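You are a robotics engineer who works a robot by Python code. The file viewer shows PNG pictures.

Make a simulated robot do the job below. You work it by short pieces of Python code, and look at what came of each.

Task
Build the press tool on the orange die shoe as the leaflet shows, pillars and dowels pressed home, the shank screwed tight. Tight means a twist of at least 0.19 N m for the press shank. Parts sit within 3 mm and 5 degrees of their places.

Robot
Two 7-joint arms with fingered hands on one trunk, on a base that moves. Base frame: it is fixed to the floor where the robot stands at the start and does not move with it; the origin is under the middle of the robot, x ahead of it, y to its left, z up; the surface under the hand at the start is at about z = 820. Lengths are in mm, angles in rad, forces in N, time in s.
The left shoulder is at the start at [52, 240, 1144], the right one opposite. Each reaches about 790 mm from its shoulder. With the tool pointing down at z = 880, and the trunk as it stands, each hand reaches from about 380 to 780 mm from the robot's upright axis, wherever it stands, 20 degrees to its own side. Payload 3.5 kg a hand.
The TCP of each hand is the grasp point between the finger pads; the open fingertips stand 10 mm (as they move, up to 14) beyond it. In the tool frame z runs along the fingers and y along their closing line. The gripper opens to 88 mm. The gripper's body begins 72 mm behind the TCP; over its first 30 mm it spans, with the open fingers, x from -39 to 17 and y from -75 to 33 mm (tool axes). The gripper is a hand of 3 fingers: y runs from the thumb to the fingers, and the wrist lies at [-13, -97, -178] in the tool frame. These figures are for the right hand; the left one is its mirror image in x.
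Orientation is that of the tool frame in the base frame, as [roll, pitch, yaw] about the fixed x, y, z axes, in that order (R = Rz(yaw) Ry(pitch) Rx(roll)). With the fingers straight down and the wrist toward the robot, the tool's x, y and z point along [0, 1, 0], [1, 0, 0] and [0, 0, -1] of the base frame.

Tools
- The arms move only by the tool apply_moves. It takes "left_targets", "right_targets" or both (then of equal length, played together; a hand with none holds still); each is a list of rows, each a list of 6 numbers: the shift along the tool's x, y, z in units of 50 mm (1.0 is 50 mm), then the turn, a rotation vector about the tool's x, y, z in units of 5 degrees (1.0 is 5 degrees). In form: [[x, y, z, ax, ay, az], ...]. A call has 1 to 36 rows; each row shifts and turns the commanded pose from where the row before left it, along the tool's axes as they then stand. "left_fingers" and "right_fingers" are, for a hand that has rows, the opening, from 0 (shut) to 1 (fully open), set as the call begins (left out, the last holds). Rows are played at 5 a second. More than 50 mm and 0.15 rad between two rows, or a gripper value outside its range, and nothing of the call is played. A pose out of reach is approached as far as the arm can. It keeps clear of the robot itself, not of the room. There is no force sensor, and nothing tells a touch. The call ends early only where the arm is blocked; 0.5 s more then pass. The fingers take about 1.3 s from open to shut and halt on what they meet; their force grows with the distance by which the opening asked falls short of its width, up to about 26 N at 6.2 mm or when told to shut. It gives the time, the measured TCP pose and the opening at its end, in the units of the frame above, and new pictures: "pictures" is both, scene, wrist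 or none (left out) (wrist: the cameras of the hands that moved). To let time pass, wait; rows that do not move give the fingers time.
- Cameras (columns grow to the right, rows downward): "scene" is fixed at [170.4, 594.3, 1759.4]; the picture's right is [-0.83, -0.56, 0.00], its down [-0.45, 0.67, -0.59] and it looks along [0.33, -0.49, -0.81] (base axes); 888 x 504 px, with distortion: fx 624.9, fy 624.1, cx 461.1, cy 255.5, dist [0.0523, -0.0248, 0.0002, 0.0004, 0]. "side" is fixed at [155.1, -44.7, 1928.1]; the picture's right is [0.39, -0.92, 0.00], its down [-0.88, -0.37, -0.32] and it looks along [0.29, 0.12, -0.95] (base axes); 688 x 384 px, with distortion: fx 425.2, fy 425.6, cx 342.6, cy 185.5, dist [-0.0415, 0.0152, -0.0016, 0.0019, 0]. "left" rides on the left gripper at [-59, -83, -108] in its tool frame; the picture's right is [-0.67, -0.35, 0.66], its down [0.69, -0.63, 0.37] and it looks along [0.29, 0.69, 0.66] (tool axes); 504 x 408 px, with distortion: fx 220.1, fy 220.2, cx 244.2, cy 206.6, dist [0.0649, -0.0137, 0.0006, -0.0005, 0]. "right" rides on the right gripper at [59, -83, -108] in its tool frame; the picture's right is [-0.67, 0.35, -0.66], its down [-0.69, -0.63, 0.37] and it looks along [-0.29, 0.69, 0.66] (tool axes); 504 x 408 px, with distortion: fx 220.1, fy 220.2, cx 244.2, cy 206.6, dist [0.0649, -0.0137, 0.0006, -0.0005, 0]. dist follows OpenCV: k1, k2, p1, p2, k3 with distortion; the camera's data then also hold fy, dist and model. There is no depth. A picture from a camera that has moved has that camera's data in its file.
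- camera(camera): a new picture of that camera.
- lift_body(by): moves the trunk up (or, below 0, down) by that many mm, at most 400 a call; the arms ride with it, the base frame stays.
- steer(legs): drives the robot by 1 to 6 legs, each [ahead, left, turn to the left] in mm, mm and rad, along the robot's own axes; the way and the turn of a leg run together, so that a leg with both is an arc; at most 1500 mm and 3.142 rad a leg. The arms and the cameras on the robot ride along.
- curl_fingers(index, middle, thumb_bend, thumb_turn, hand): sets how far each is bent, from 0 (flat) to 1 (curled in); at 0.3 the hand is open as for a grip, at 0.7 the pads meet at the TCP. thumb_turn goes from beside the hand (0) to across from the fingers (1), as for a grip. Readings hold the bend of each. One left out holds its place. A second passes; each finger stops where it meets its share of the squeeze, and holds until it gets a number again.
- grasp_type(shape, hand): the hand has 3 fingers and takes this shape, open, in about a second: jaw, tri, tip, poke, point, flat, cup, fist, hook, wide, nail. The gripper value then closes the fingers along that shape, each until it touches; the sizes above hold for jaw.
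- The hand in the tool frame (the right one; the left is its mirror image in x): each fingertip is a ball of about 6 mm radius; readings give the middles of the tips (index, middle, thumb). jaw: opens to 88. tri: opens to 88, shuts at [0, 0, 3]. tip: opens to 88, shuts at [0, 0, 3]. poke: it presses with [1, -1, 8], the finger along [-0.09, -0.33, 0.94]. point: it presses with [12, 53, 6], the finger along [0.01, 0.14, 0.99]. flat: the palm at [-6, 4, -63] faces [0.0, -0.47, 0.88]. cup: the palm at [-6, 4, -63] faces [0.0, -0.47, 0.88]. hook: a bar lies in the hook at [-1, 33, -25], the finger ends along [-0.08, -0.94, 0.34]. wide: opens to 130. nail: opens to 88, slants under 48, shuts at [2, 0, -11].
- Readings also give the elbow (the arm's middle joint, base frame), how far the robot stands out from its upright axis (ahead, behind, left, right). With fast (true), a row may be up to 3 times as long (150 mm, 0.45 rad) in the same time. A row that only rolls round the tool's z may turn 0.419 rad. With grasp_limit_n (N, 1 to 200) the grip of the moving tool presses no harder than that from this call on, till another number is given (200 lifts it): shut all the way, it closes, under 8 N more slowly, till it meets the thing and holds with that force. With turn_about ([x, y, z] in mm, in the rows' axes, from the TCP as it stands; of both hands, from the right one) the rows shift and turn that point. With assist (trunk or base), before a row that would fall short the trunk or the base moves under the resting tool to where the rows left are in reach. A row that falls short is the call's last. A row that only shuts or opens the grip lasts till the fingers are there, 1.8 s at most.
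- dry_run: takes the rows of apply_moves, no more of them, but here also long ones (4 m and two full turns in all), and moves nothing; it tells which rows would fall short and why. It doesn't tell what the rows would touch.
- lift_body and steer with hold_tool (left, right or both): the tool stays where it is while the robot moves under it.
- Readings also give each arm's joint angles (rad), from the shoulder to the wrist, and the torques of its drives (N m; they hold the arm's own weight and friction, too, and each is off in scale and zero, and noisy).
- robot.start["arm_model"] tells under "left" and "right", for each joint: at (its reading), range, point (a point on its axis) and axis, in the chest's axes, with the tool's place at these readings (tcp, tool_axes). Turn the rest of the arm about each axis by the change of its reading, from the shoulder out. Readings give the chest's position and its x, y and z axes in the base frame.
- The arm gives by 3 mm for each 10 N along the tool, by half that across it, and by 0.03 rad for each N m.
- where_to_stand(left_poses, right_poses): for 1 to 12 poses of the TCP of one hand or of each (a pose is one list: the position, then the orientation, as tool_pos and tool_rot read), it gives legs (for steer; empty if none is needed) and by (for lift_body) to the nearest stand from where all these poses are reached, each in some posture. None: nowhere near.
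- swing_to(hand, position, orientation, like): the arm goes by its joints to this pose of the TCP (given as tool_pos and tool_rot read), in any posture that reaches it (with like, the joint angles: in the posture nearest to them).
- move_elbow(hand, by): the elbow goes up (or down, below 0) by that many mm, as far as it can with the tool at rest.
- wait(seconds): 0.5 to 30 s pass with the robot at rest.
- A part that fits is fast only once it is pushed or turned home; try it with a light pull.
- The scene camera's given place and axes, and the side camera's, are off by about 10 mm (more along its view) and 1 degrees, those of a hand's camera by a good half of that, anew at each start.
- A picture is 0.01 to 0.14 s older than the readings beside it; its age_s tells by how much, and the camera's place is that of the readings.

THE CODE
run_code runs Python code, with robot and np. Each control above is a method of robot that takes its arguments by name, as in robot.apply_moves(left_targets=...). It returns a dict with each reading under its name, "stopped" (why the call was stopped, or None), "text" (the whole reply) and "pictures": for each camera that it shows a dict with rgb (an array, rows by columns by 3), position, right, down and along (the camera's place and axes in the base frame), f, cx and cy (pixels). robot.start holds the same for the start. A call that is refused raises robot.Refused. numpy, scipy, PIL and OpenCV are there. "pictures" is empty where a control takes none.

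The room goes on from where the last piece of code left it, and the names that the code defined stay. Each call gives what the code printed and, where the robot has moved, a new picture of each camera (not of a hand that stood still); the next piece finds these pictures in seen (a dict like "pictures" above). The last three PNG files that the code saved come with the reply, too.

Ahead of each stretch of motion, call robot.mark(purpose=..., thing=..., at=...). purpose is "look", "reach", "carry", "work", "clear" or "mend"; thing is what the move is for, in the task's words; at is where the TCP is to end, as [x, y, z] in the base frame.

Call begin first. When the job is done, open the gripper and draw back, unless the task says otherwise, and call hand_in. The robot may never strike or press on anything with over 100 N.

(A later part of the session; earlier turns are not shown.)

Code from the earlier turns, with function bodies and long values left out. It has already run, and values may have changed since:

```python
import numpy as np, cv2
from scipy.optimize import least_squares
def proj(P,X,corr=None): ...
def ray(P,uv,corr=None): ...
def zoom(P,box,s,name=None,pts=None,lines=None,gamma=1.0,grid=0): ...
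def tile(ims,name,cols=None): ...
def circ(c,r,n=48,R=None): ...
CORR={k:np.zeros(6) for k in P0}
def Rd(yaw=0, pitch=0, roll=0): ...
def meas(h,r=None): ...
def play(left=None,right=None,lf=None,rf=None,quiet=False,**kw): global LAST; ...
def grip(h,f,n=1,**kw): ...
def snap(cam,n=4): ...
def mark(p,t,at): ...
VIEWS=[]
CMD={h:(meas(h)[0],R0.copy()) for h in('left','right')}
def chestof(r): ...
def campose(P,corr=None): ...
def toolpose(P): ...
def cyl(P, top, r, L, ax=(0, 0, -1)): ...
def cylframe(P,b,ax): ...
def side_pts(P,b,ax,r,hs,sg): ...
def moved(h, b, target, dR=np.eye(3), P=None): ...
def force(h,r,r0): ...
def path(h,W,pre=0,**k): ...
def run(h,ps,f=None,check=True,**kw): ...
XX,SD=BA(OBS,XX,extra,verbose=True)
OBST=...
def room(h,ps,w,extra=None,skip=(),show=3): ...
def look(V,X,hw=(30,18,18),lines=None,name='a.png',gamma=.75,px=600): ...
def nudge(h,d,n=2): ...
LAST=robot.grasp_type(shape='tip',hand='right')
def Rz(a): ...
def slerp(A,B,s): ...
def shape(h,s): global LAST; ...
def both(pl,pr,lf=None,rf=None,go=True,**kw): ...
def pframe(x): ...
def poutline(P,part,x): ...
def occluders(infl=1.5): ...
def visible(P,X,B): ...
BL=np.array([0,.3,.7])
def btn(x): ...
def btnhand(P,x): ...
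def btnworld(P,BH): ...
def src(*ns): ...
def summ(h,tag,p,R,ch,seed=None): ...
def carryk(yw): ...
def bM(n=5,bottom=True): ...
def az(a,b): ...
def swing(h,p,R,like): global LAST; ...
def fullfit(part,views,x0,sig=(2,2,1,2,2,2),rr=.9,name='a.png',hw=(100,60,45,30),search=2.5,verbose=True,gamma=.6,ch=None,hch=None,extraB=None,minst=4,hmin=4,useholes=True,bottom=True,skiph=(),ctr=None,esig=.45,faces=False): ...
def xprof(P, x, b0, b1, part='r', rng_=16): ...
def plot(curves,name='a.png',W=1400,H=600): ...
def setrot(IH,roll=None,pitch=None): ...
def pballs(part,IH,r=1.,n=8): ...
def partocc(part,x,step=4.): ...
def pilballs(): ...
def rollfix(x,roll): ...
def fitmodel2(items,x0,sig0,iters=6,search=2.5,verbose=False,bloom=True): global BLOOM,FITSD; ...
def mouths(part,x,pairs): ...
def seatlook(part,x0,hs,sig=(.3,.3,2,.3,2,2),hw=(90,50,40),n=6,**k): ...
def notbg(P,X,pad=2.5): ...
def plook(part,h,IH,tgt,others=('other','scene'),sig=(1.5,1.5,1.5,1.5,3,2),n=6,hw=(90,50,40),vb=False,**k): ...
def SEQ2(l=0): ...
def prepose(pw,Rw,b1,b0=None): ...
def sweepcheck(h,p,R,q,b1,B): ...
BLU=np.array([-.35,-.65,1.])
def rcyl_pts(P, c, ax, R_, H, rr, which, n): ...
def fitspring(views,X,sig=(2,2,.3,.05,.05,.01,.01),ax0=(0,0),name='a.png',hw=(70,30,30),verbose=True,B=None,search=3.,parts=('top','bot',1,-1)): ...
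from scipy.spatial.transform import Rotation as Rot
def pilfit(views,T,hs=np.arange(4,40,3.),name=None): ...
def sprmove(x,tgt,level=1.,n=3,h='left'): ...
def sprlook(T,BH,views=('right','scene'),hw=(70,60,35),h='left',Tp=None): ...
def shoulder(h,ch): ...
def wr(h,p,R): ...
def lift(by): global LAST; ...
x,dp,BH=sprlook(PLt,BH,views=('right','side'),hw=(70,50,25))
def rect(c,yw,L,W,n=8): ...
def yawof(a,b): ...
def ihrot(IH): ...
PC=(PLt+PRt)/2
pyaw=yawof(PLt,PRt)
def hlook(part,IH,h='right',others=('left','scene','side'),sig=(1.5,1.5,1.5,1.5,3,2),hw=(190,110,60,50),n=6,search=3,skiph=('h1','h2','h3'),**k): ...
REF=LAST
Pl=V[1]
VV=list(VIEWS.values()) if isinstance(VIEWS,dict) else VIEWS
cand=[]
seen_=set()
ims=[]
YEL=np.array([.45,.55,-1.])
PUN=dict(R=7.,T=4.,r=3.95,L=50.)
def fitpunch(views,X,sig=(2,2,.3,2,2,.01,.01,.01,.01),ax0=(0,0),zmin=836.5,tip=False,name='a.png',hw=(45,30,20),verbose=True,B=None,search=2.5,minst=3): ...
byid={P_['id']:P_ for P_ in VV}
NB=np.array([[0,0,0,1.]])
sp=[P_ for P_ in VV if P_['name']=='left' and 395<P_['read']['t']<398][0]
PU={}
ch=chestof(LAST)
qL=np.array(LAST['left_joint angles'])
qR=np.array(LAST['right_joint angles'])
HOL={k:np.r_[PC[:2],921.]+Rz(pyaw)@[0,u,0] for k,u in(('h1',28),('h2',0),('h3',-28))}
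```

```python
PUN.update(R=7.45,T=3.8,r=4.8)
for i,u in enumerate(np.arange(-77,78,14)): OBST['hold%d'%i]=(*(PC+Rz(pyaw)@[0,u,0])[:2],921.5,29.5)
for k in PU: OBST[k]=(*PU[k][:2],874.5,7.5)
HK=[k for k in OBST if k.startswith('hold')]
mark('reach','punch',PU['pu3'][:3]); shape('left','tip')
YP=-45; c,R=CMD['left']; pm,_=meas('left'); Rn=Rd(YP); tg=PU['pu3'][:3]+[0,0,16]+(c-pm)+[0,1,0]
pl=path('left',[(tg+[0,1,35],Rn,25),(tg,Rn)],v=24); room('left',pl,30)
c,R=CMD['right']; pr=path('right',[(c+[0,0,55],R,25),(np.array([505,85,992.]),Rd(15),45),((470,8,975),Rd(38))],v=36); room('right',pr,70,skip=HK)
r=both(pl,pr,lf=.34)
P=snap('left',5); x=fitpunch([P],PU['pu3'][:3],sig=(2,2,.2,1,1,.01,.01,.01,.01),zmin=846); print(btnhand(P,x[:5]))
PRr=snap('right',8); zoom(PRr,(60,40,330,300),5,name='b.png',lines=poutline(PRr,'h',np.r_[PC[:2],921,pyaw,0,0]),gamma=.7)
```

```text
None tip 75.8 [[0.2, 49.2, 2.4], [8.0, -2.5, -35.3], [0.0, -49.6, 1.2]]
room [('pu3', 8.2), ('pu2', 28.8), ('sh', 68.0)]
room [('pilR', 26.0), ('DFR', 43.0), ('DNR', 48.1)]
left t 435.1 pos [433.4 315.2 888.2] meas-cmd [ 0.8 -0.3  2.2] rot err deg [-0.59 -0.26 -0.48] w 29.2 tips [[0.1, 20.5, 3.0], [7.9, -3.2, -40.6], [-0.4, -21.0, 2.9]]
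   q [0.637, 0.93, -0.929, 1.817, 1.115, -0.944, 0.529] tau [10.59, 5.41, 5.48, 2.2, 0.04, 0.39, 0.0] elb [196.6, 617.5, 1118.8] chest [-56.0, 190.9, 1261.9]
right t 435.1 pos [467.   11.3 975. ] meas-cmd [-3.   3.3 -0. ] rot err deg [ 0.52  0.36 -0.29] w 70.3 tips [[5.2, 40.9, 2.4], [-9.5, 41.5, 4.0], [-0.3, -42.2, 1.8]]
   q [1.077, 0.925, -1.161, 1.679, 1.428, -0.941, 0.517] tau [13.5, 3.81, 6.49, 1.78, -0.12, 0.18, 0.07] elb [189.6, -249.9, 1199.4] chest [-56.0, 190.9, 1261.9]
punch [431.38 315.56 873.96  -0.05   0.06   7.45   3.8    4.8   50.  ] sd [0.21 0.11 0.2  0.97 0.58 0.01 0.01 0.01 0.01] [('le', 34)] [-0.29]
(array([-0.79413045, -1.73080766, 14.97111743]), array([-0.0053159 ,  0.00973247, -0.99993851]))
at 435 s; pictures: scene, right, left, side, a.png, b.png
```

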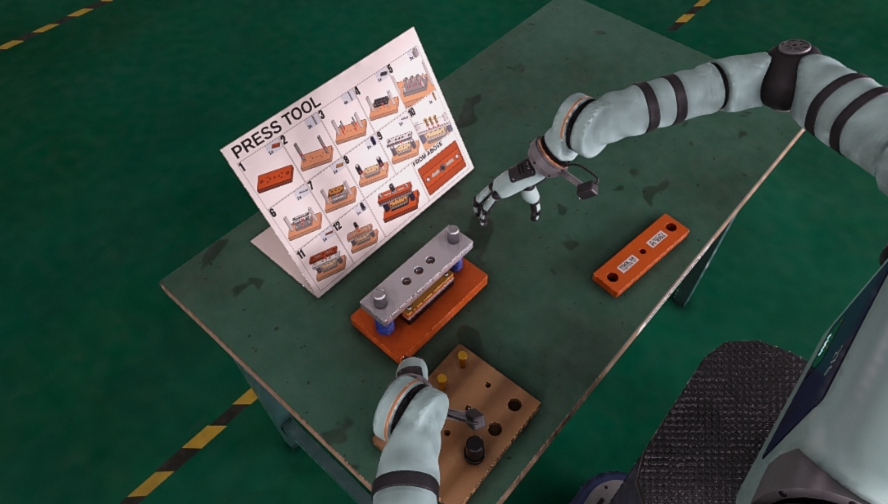

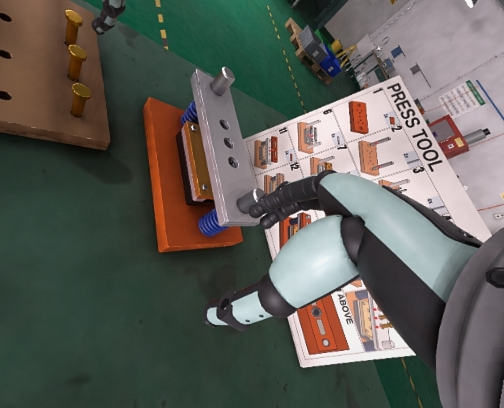

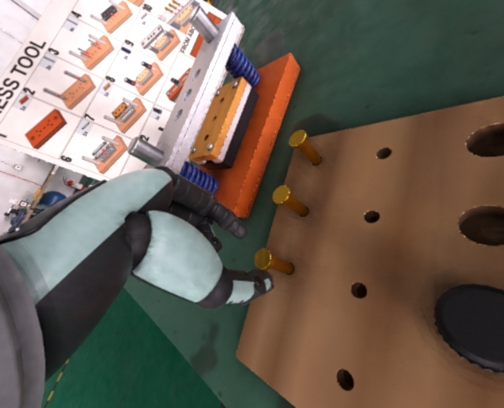

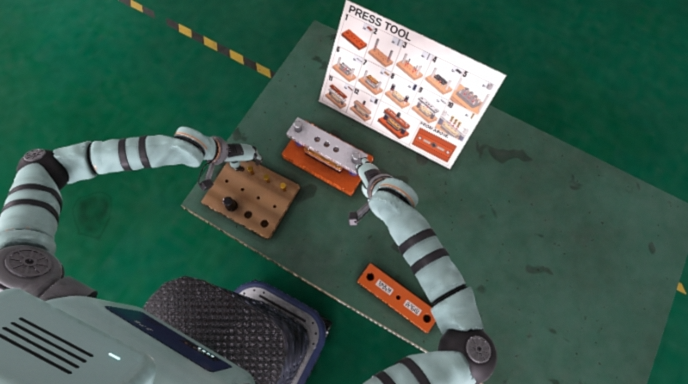

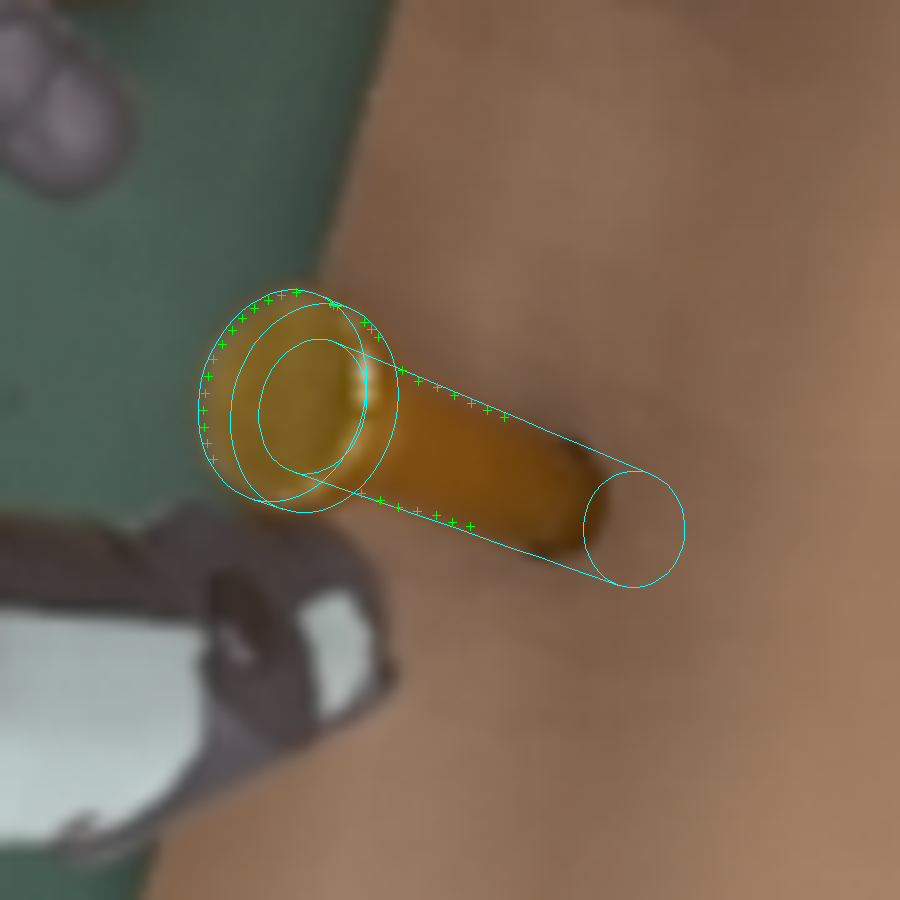

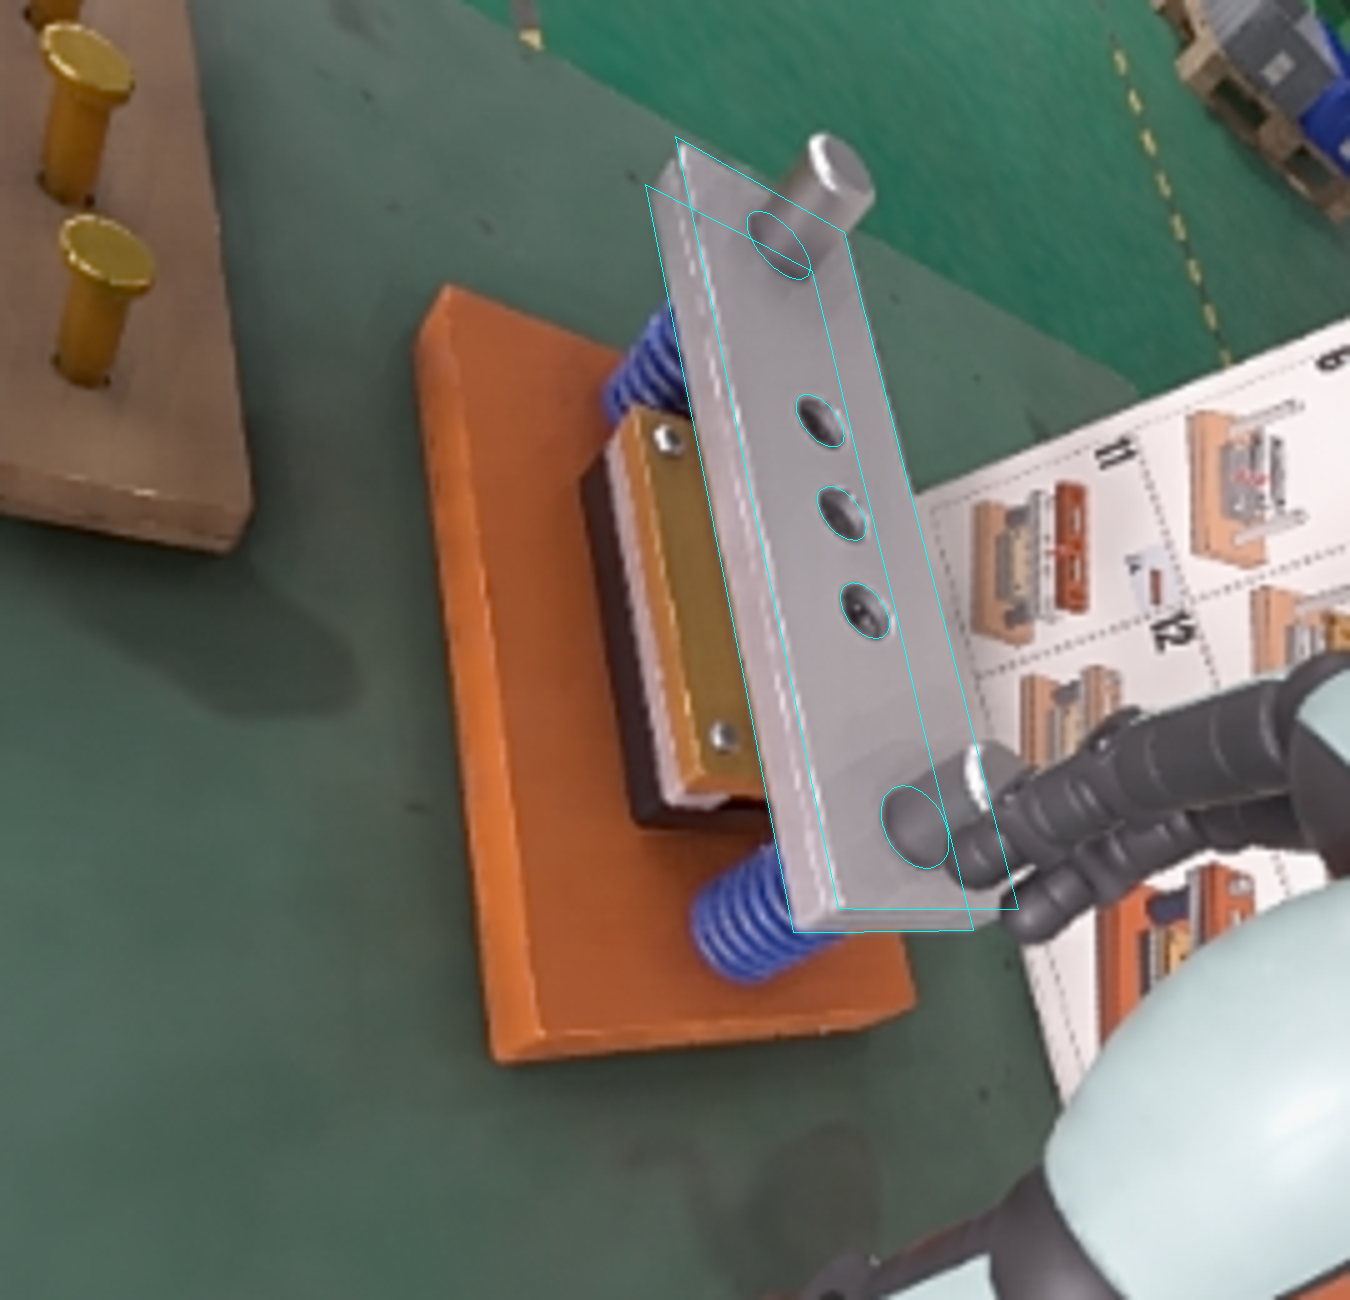

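```python
FIXP=(.01,.01,.01,.01); PUN['r']=4.6
def takepunch(P,x,aim=(-.1,-.3,.2),h='left'):
    global REF,BH
    t,Q=toolpose(P); d=Q@(btnhand(P,x[:5])[0]-np.array(aim)); c,R=CMD[h]; REF=LAST
    n=max(2,int(np.ceil(abs(d[2])/6))); ss=1-(1-np.linspace(0,1,n+1)[1:])**1.5
    play(**{h:[(c+d*s,R) for s in ss]},quiet=True)
    for it in range(3):
        P=snap(h,5); x=fitpunch([P],np.r_[x[:2],874.1],sig=(2,2,.2,1,1)+FIXP,zmin=844,verbose=False,name='b.png'); tt=btnhand(P,x[:5])[0]; e=tt-np.array(aim); print('in tool',tt.round(2),'F',force(h,LAST,REF))
        if abs(e[0])<.9 and abs(e[1])<1.8 and abs(e[2])<1.3: break
        nudge(h,toolpose(P)[1]@e*.8)
    else: return P,None
    grip(h,0,6,grasp_limit_n=5)
    P=snap(h,5); x=fitpunch([P],np.r_[x[:2],874.1],sig=(2,2,.2,3,3)+FIXP,zmin=844); BH=btnhand(P,x[:5]); print('held',BH[0].round(2),BH[1].round(3)); return P,x
P,x=takepunch(P,x)
```

```text
in tool [ 0.67 -0.23 -0.08] F [-0.1  0.6  0.6]
left t 438.3 pos [432.5 315.7 873.7] meas-cmd [ 1.3 -0.1  2.5] rot err deg [-0.51 -0.18 -0.42] w 11.0 tips [[0.3, 12.0, 2.8], [6.3, -3.4, -48.7], [-0.4, -10.6, 1.8]]
   q [0.616, 0.909, -0.937, 1.787, 1.082, -0.915, 0.51] tau [10.37, 5.4, 5.37, 2.43, 0.05, 0.43, 0.05] elb [194.2, 611.3, 1109.9] chest [-56.0, 190.9, 1261.9]
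punch [433.64 314.77 874.1    1.69  -1.06   7.45   3.8    4.6   50.  ] sd [0.27 0.22 0.2  2.7  0.97 0.01 0.01 0.01 0.01] [('le', 25)] [-0.22]
held [ 1.04  1.75 -0.08] [-0.001  0.028 -1.   ]
at 438 s; pictures: scene, left, side, b.png, a.png
```

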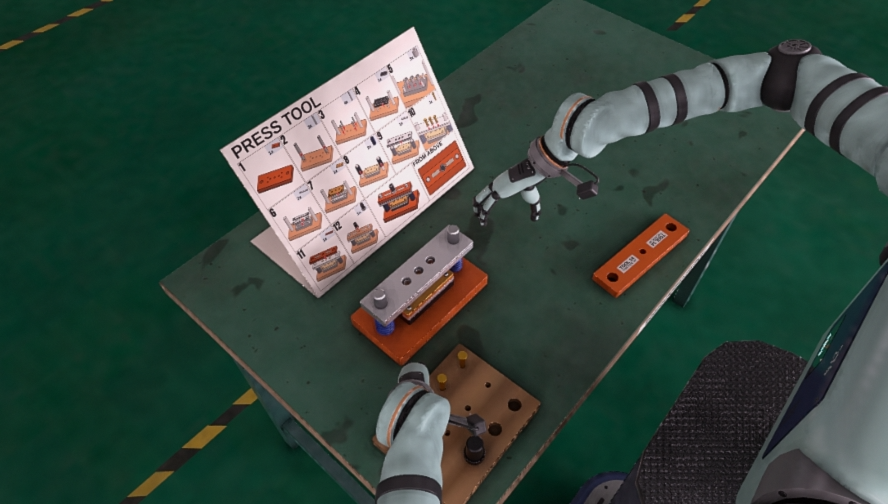

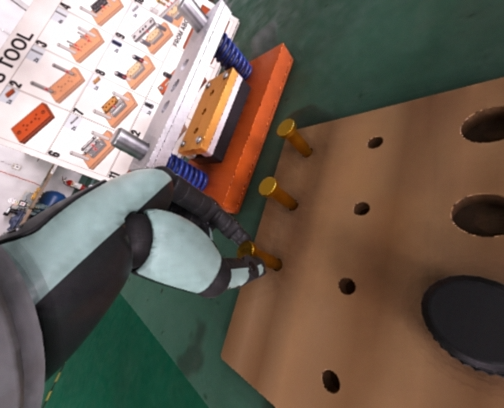

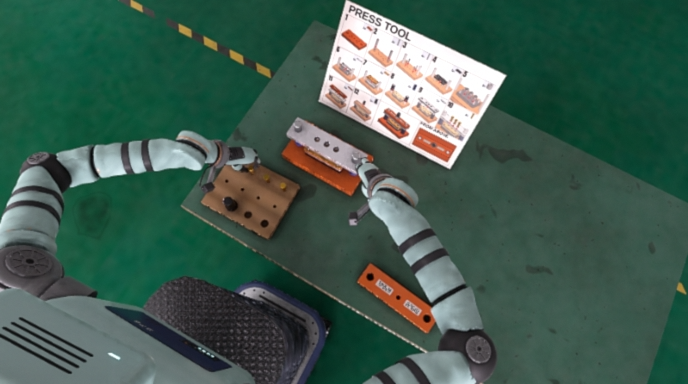

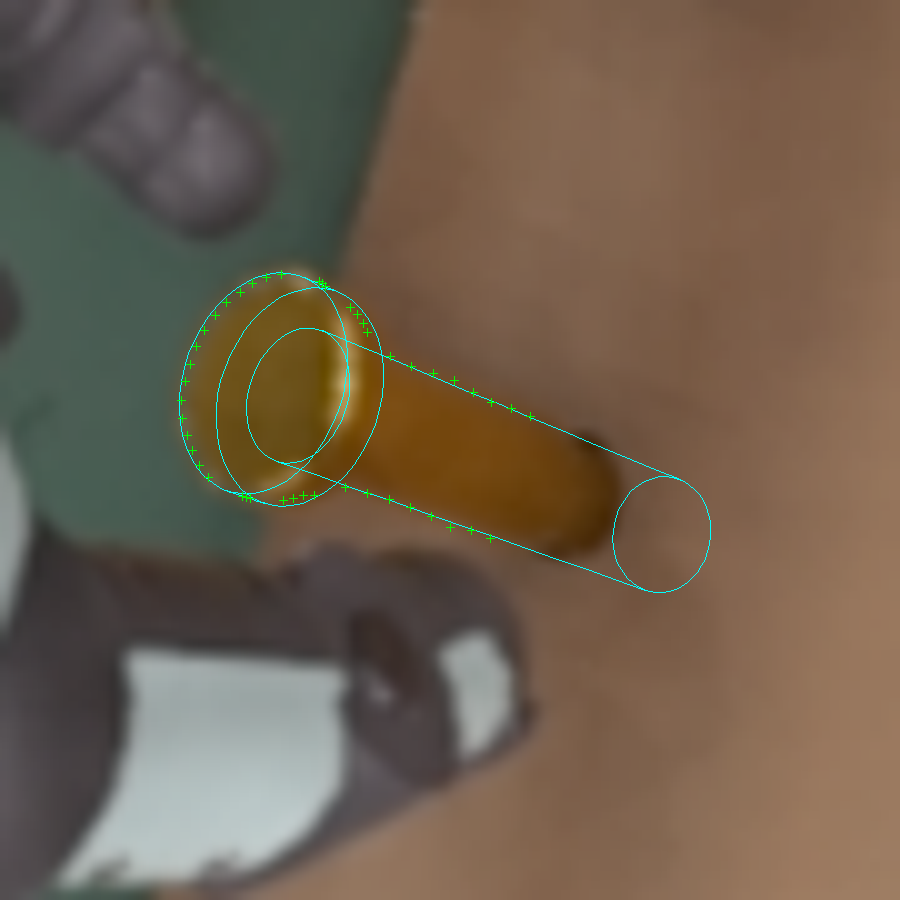

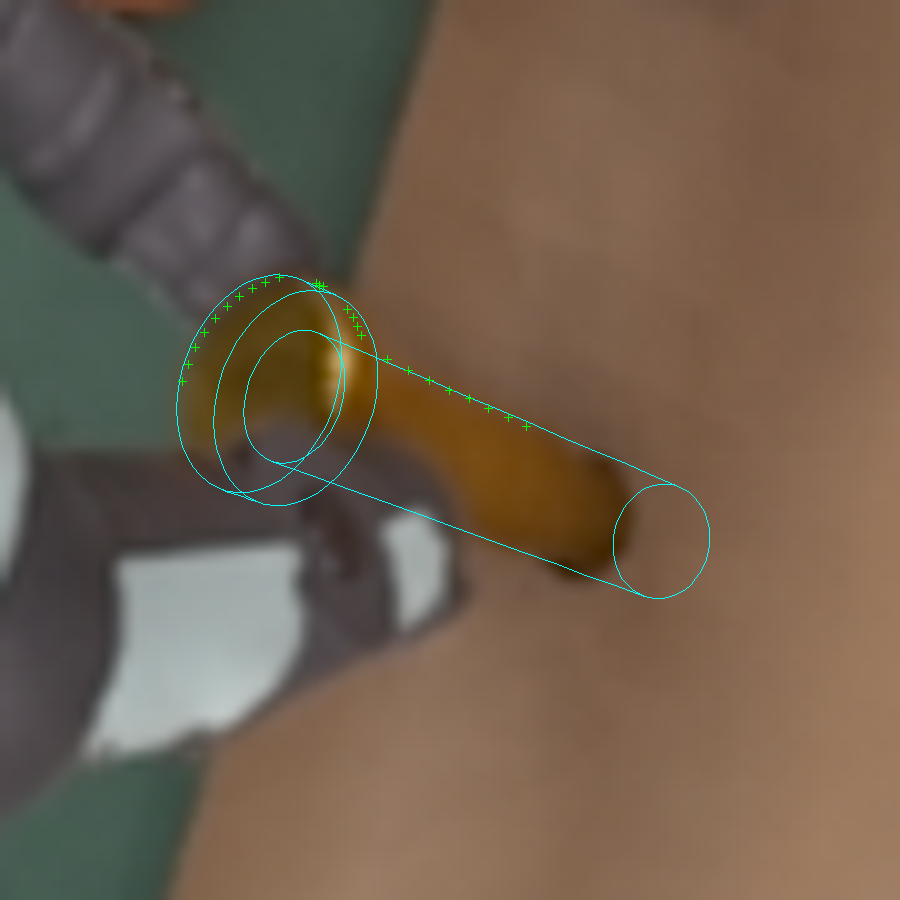

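```python
mark('carry','punch',HOL['h3']+[0,0,55])
c,R=CMD['left']; r=play(left=[(c+[-.8,.4,z],R) for z in(3,8,16,25)]); print(force('left',LAST,REF))
P=snap('left',6); PRr=snap('right',6); X,l=btnworld(P,BH)
look([P,PRr],X-[0,0,25],hw=(45,35),px=900,lines=lambda V:cyl(V,X,7.45,3.8)+cyl(V,X,4.6,50),gamma=.6)
```

```text
left t 440.3 pos [431.9 312.7 899.5] meas-cmd [ 1.5 -3.5  3.3] rot err deg [-0.43 -0.18 -0.42] w 11.0 tips [[0.3, 12.0, 2.8], [6.3, -3.4, -48.7], [-0.4, -10.6, 1.8]]
   q [0.648, 0.941, -0.923, 1.847, 1.124, -0.972, 0.557] tau [10.5, 5.65, 5.67, 2.47, -0.01, 0.43, 0.02] elb [199.1, 619.7, 1120.6] chest [-55.9, 190.8, 1261.9]
[ 0.2 -0.2 -0.8]
at 440 s; pictures: scene, left, side, a.png
```

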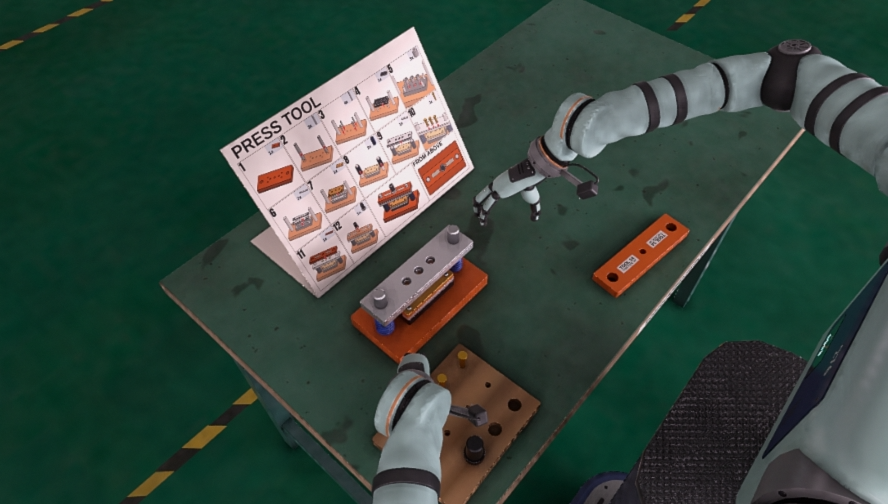

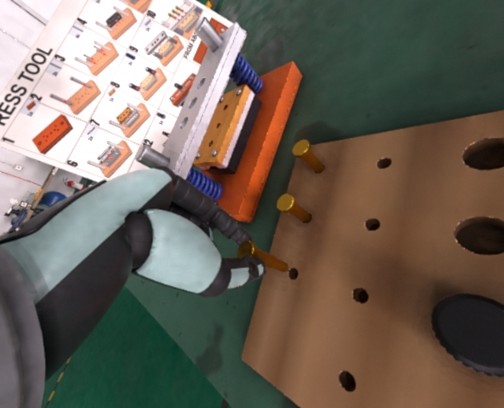

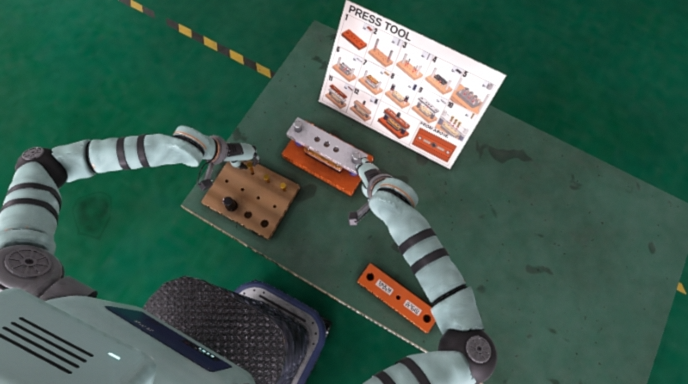

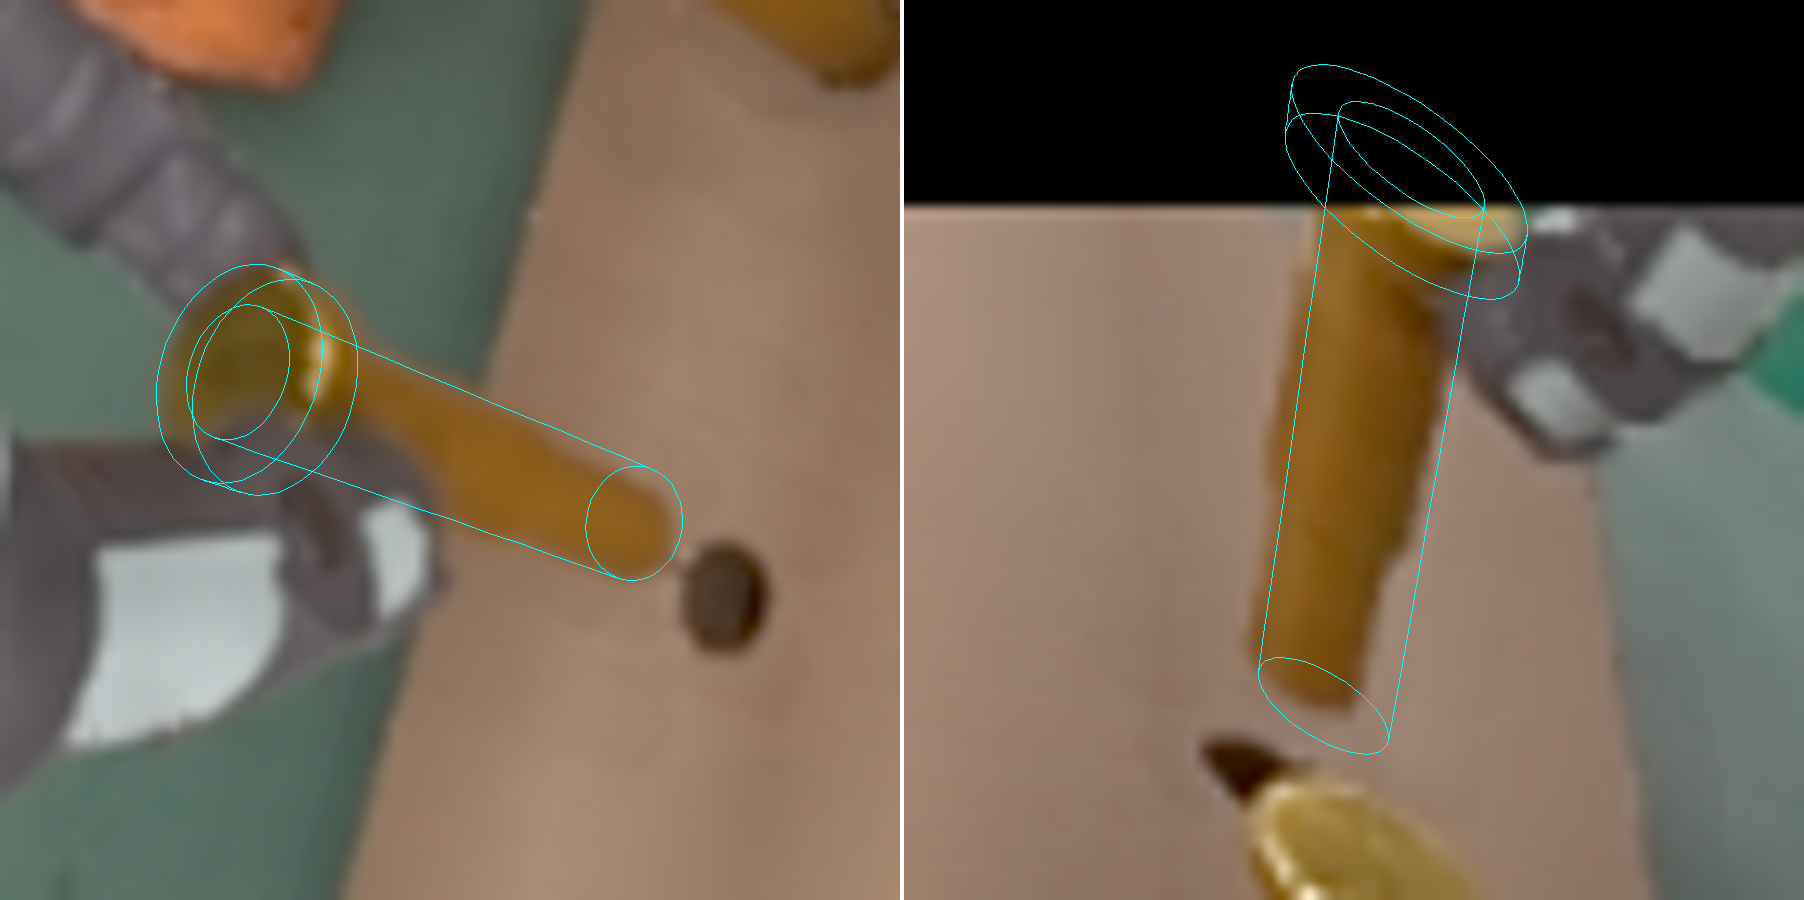

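```python
PUN.update(r=4.8,r2=3.85,step=34.5)
def fitpunch(views,X,sig=(2,2,.3,2,2,.01,.01,.01,.01),ax0=(0,0),zmin=836.5,tip=False,name='a.png',hw=(45,30,20),verbose=True,B=None,search=2.5,minst=3):
    B=occluders(1.) if B is None else B; it=[]; x0=np.r_[X,ax0,PUN['R'],PUN['T'],PUN['r'],PUN['L']]
    for P in views:
        c,ax=btn(x0[:5]); _,d,e,D=cylframe(P,c,ax); el=np.arctan2((campose(P)[0]-c)@ax,D); te=max(0,np.tan(el)); hid=PUN['T']+te*5.7+1.5
        fs=[(lambda P,x:rcyl_pts(P,*btn(x[:5]),x[5],x[6],.5,'top',16),None),(lambda P,x:rcyl_pts(P,*btn(x[:5]),x[5],x[6],.5,'bot',22),'rim')]
        fs+=[(lambda P,x,sg=sg,hid=hid:side_pts(P,*btn(x[:5]),x[7],-np.linspace(hid,PUN['step']-2,11),sg),None) for sg in(1,-1)]
        fs+=[(lambda P,x,sg=sg,te=te:side_pts(P,*btn(x[:5]),x[7]-PUN['r']+PUN['r2'],-np.linspace(PUN['step']+2+te*2.8,PUN['L']-1.5,6),sg),None) for sg in(1,-1)]
        if tip: fs.append((lambda P,x:rcyl_pts(P,*btn(x[:5]),PUN['r2'],x[8],.5,'bot',9),None))
        for f_,kind in fs:
            o_=f_(P,x0); uv=o_[0]; o=campose(P)[0]
            if len(o_)>2: X3=o_[2]
            else: rays=np.array([ray(P,u)[1] for u in uv]); X3=o+rays*(((c-o)@d)/(rays@d))[:,None]
            v=visible(P,X3,B)&(X3[:,2]>zmin)
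            if kind=='rim': v&=np.abs((X3-c)@e)>PUN['r']+1
            if v.sum()>1: it.append((P,lambda P,x,f_=f_,v=v:tuple(a[v] for a in f_(P,x)[:2]),dict(search=search,sig=.35,ch=YEL,pol=-1,minst=minst)))
    x,E=fitmodel2(it,x0,sig); c,ax=btn(x[:5])
    if verbose: print('punch',x.round(2),'sd',FITSD.round(2),[(P['name'][:2],sum(len(e) for p,e in E if p is P)) for P in views],BLOOM.round(2))
    if name:
        ims=[]
        for P,w in zip(views,hw):
            u=proj(P,c-ax*26).round(); e=[e for p,e in E if p is P and len(e)]
            ims.append(zoom(P,(u[0]-w,u[1]-w,u[0]+w,u[1]+w),min(450,900//len(views))/w,lines=cyl(P,c,x[5],x[6],-ax)+cyl(P,c-ax*x[6],x[7],PUN['step']-x[6],-ax)+cyl(P,c-ax*PUN['step'],PUN['r2'],x[8]-PUN['step'],-ax)+[proj(P,circ(H_,7.6)) for H_ in HOL.values()],pts=np.concatenate(e) if e else None,gamma=.7))
        tile(ims,name)
    return x
XH=np.r_[PC[:2],921.,pyaw,0,0]
def camfix(P,part='h',X0=None,extraB=None,skiph=('hL','hR'),name=None,verbose=True,prior=(.7,.0015)):
    X0=XH if X0 is None else X0; P['d']=np.zeros(6)
    xa=fullfit(part,[P],X0,sig=(.8,.8,.8,.1,.1,.1),name=name,hw=(120,),verbose=False,skiph=skiph,extraB=extraB,hmin=3)
    L_=np.array([[a,b,z] for a in(-28,28) for b in(-90,0,90) for z in(0,-16)],float); c,R=pframe(xa); uv=proj(P,c+L_@R.T); c,R=pframe(X0); S_=np.array([1,1,1,100,100,100.])
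    dd=least_squares(lambda z:np.r_[(proj(P,c+L_@R.T,CORR[P['name']]+z/S_)-uv).ravel()/.1,z[:3]/prior[0],z[3:]/100/prior[1]],np.zeros(6)).x; P['d']=dd/S_
    if verbose: print('camfix',P['name'],(xa-X0).round(2),FITSD[:3].round(2))
    return P
PRr=camfix(snap('right',10),name='b.png'); DFIX={'right':PRr['d'].copy()}; S=snap('scene',8); camfix(S); camfix(snap('side',8))
P=snap('left',6)
x=fitpunch([P,PRr],X,ax0=l,sig=(1,1,.6,4,4,.01,.01,.2,1),tip=True,hw=(45,35),search=3.5); print(btnhand(P,x[:5]))
```

```text
camfix right [ 0.61 -0.17 -0.04 -0.05 -0.01 -0.01] [0.3  0.21 0.27]
camfix scene [-0.33  0.32 -0.15 -0.01 -0.   -0.03] [0.29 0.34 0.61]
camfix side [ 0.36 -0.14  0.17  0.01 -0.01 -0.01] [0.32 0.23 0.72]
punch [431.94 311.5  900.84   2.27  -2.96   7.45   3.8    4.69  49.09] sd [0.15 0.14 0.18 0.43 0.37 0.01 0.01 0.09 0.35] [('le', 48), ('ri', 39)] [-0.49 -0.34]
(array([-0.12455434,  1.05549681, -1.35733495]), array([-0.00914488,  0.04616922, -0.99889177]))
at 440 s; pictures: b.png, a.png
```

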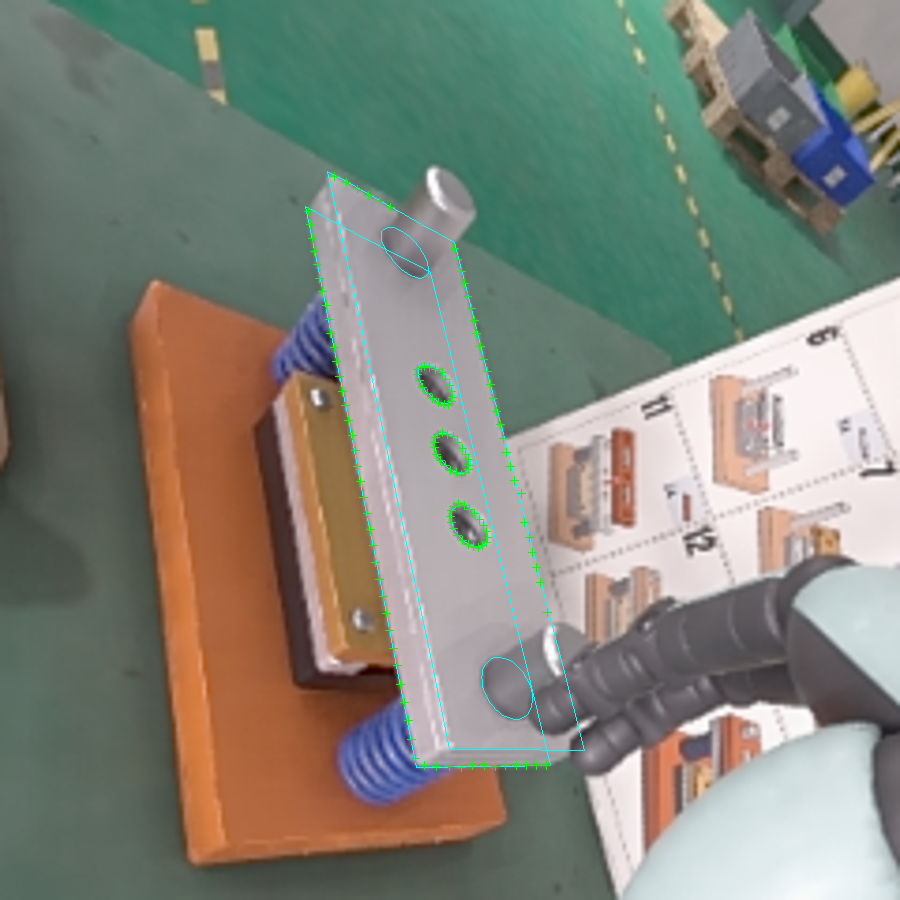

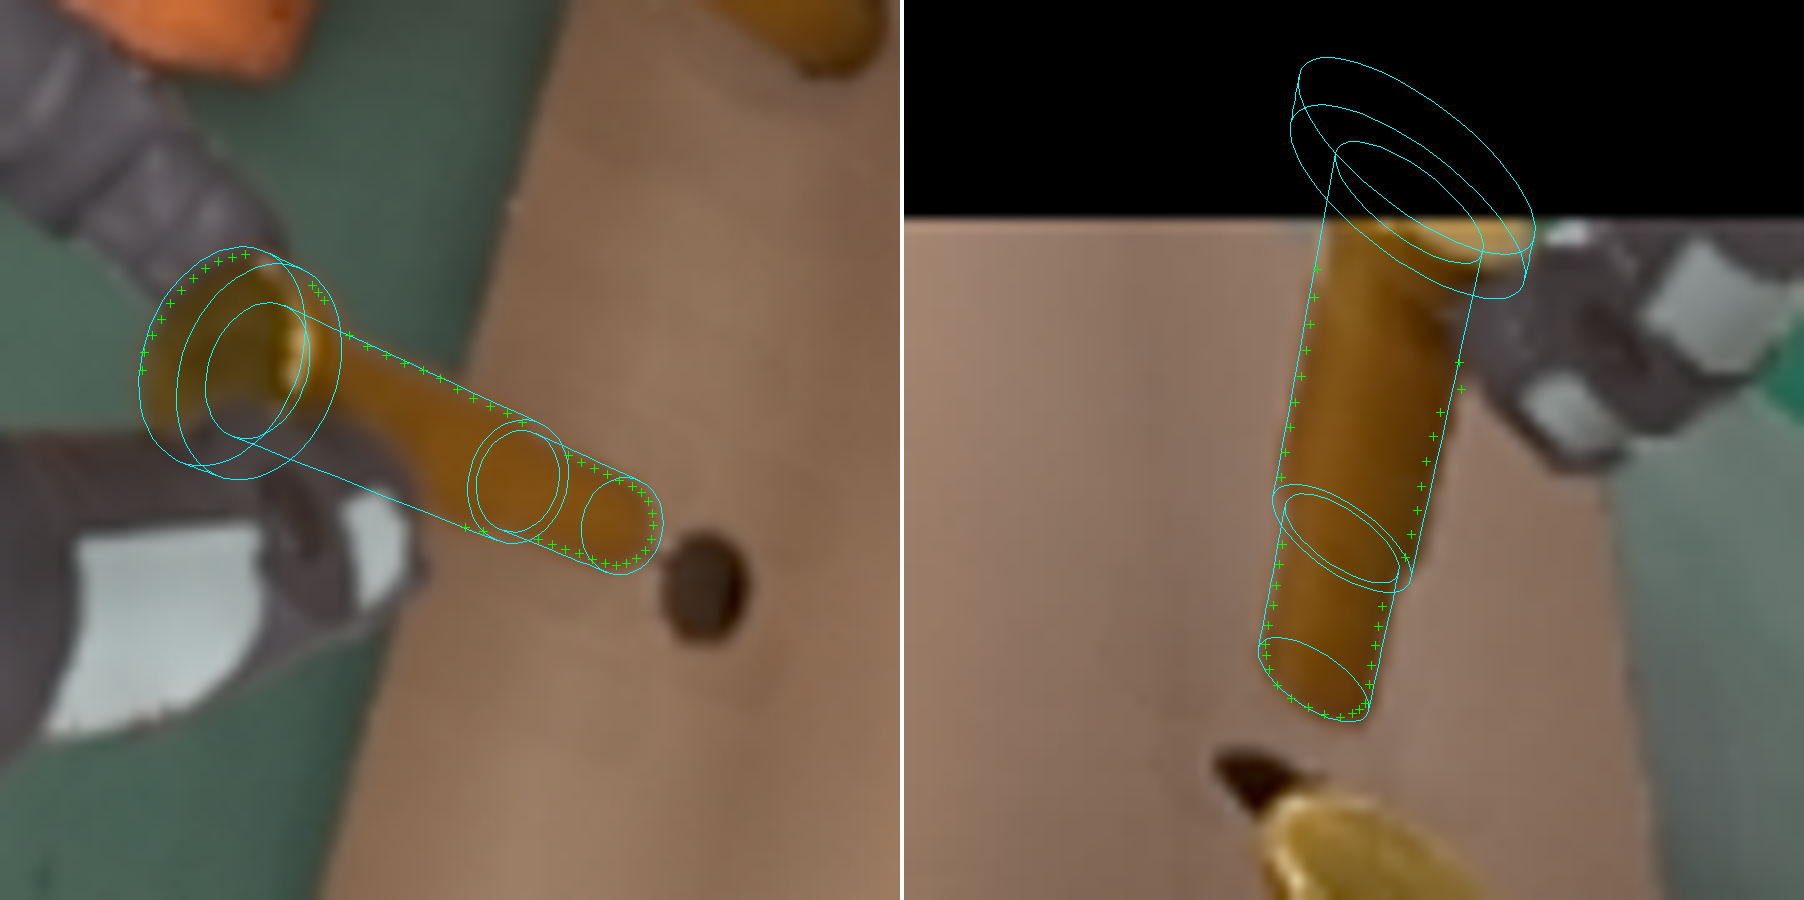

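```python
PUN.update(L=49.5,r=4.72,r2=3.78); BH=btnhand(P,x[:5]); OBST.pop('pu3')
def punballs(BH): return np.array([[*(BH[0]-BH[1]*k),4.8] for k in(10,20,30,38,45)])
def carrypunch(P,x,hn,k=.85,up=5.,h='left'):
    c,R=CMD[h]; cs,ax=btn(x[:5]); dR=Rot.from_rotvec(k*np.cross(ax,[0,0,1.])).as_matrix(); tg,Rn=moved(h,cs-ax*PUN['L'],HOL[hn]+[0,0,up],dR,P); tg=tg+[0,2,0]
    u=(tg-c)*[1,1,0]; u/=np.linalg.norm(u)
    ps=path(h,[(np.r_[(c+u*25)[:2],tg[2]+8],slerp(R,Rn,.5),55),(tg-u*22+[0,0,16],Rn,22),(tg,Rn)],v=34)
    if room(h,ps,11,extra=punballs(btnhand(P,x[:5])))>1.5: return run(h,ps)
def punlook(hn,BH,zmin=921.5,tip=True,sig=(1,1,.6,3,3),h='left',hw=(45,35,22),**k):
    P=snap(h,5); X,l=btnworld(P,BH); a=np.r_[l/100,1]; ob=np.array([[*(X-a*q),5.5] for q in range(0,50,4)])
    camfix(P,extraB=ob,skiph=('hL','hR',hn)+tuple(DONE),verbose=False); X,l=btnworld(P,BH); Po=snap('right',5); Po['d']=DFIX['right']
    x=fitpunch([P,Po],X,ax0=l,sig=sig+FIXP,tip=tip,zmin=zmin,hw=hw,verbose=False,search=3.,**k); c,ax=btn(x[:5]); H_=HOL[hn]
    print('d',P['d'][:3].round(2),'point',(c-ax*PUN['L']-H_).round(2),'rigid',(X-a*PUN['L']-H_).round(2),'head',(c-H_).round(2),'lean',x[3:5].round(1),'sd',FITSD[:5].round(2),'F',force(h,LAST,REF))
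    return P,x,btnhand(P,x[:5])
DONE=[]
r=carrypunch(P,x,'h3'); REF=LAST
P,x,BH=punlook('h3',BH); print(BH)
```

```text
room [('hold2', 0.9), ('hold3', 0.9), ('hold4', 0.9)]
Traceback (most recent call last):
  File "code321", line 11, in punlook
    x=fitpunch([P,Po],X,ax0=l,sig=sig+FIXP,tip=tip,zmin=zmin,hw=hw,verbose=False,search=3.,**k); c,ax=btn(x[:5]); H_=HOL[hn]
  File "code320", line 17, in fitpunch
    x,E=fitmodel2(it,x0,sig); c,ax=btn(x[:5])
        ~~~~~~~~~^^^^^^^^^^^
  File "code236", line 14, in fitmodel2
    R=least_squares(f,z); z=R.x
  File "code236", line 12, in f
    e=np.concatenate([((((fn(P,z[:n])[0]-E)*N).sum(1)+(bl*z[n+j] if bloom else 0))[m])/sg for P,fn,m,E,N,sg,j,bl in D])
ValueError: need at least one array to concatenate
at 440 s; pictures: none, as the robot has not moved
```

```python
def carrypunch(P,x,hn,k=.85,up=5.,h='left'):
    c,R=CMD[h]; cs,ax=btn(x[:5]); dR=Rot.from_rotvec(k*np.cross(ax,[0,0,1.])).as_matrix(); tg,Rn=moved(h,cs-ax*PUN['L'],HOL[hn]+[0,0,up],dR,P); tg=tg+[0,1,0]
    u=(tg-c)*[1,1,0]; u/=np.linalg.norm(u)
    ps=path(h,[(np.r_[(c+u*25)[:2],tg[2]+10],slerp(R,Rn,.5),55),(tg-u*22+[0,0,18],Rn,22),(tg,Rn)],v=34)
    if room(h,ps,11,extra=punballs(btnhand(P,x[:5])))+(meas(h)[0]-c)[2]>2.5: return run(h,ps)
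r=carrypunch(P,x,'h3'); REF=LAST
if r: P,x,BH=punlook('h3',BH); print(BH)
```

```text
room [('hold2', 0.9), ('hold3', 0.9), ('hold4', 0.9)]
left t 443.5 pos [544.4 123.6 975.6] meas-cmd [-2.1 -1.4  4.8] rot err deg [-0.24 -0.09 -0.42] w 11.0 tips [[0.3, 12.0, 2.8], [6.3, -3.4, -48.7], [-0.4, -10.6, 1.8]]
   q [1.136, 0.401, -0.976, 1.199, 1.246, -1.1, 0.552] tau [14.91, 3.04, 5.42, 2.07, 0.07, 0.47, 0.02] elb [300.5, 433.8, 1153.9] chest [-54.3, 190.0, 1260.9]
d [-0.12 -0.53  0.25] point [-3.19  3.43  8.07] rigid [-2.93  3.46  6.78] head [-3.2   3.43 57.57] lean [-0.  0.] sd [0.16 0.1  0.11 0.41 0.29] F [0. 0. 0.]
(array([-0.18323429,  0.47083214, -2.67277645]), array([-0.00697638,  0.03663733, -0.99930428]))
at 444 s; pictures: scene, left, side, a.png
```

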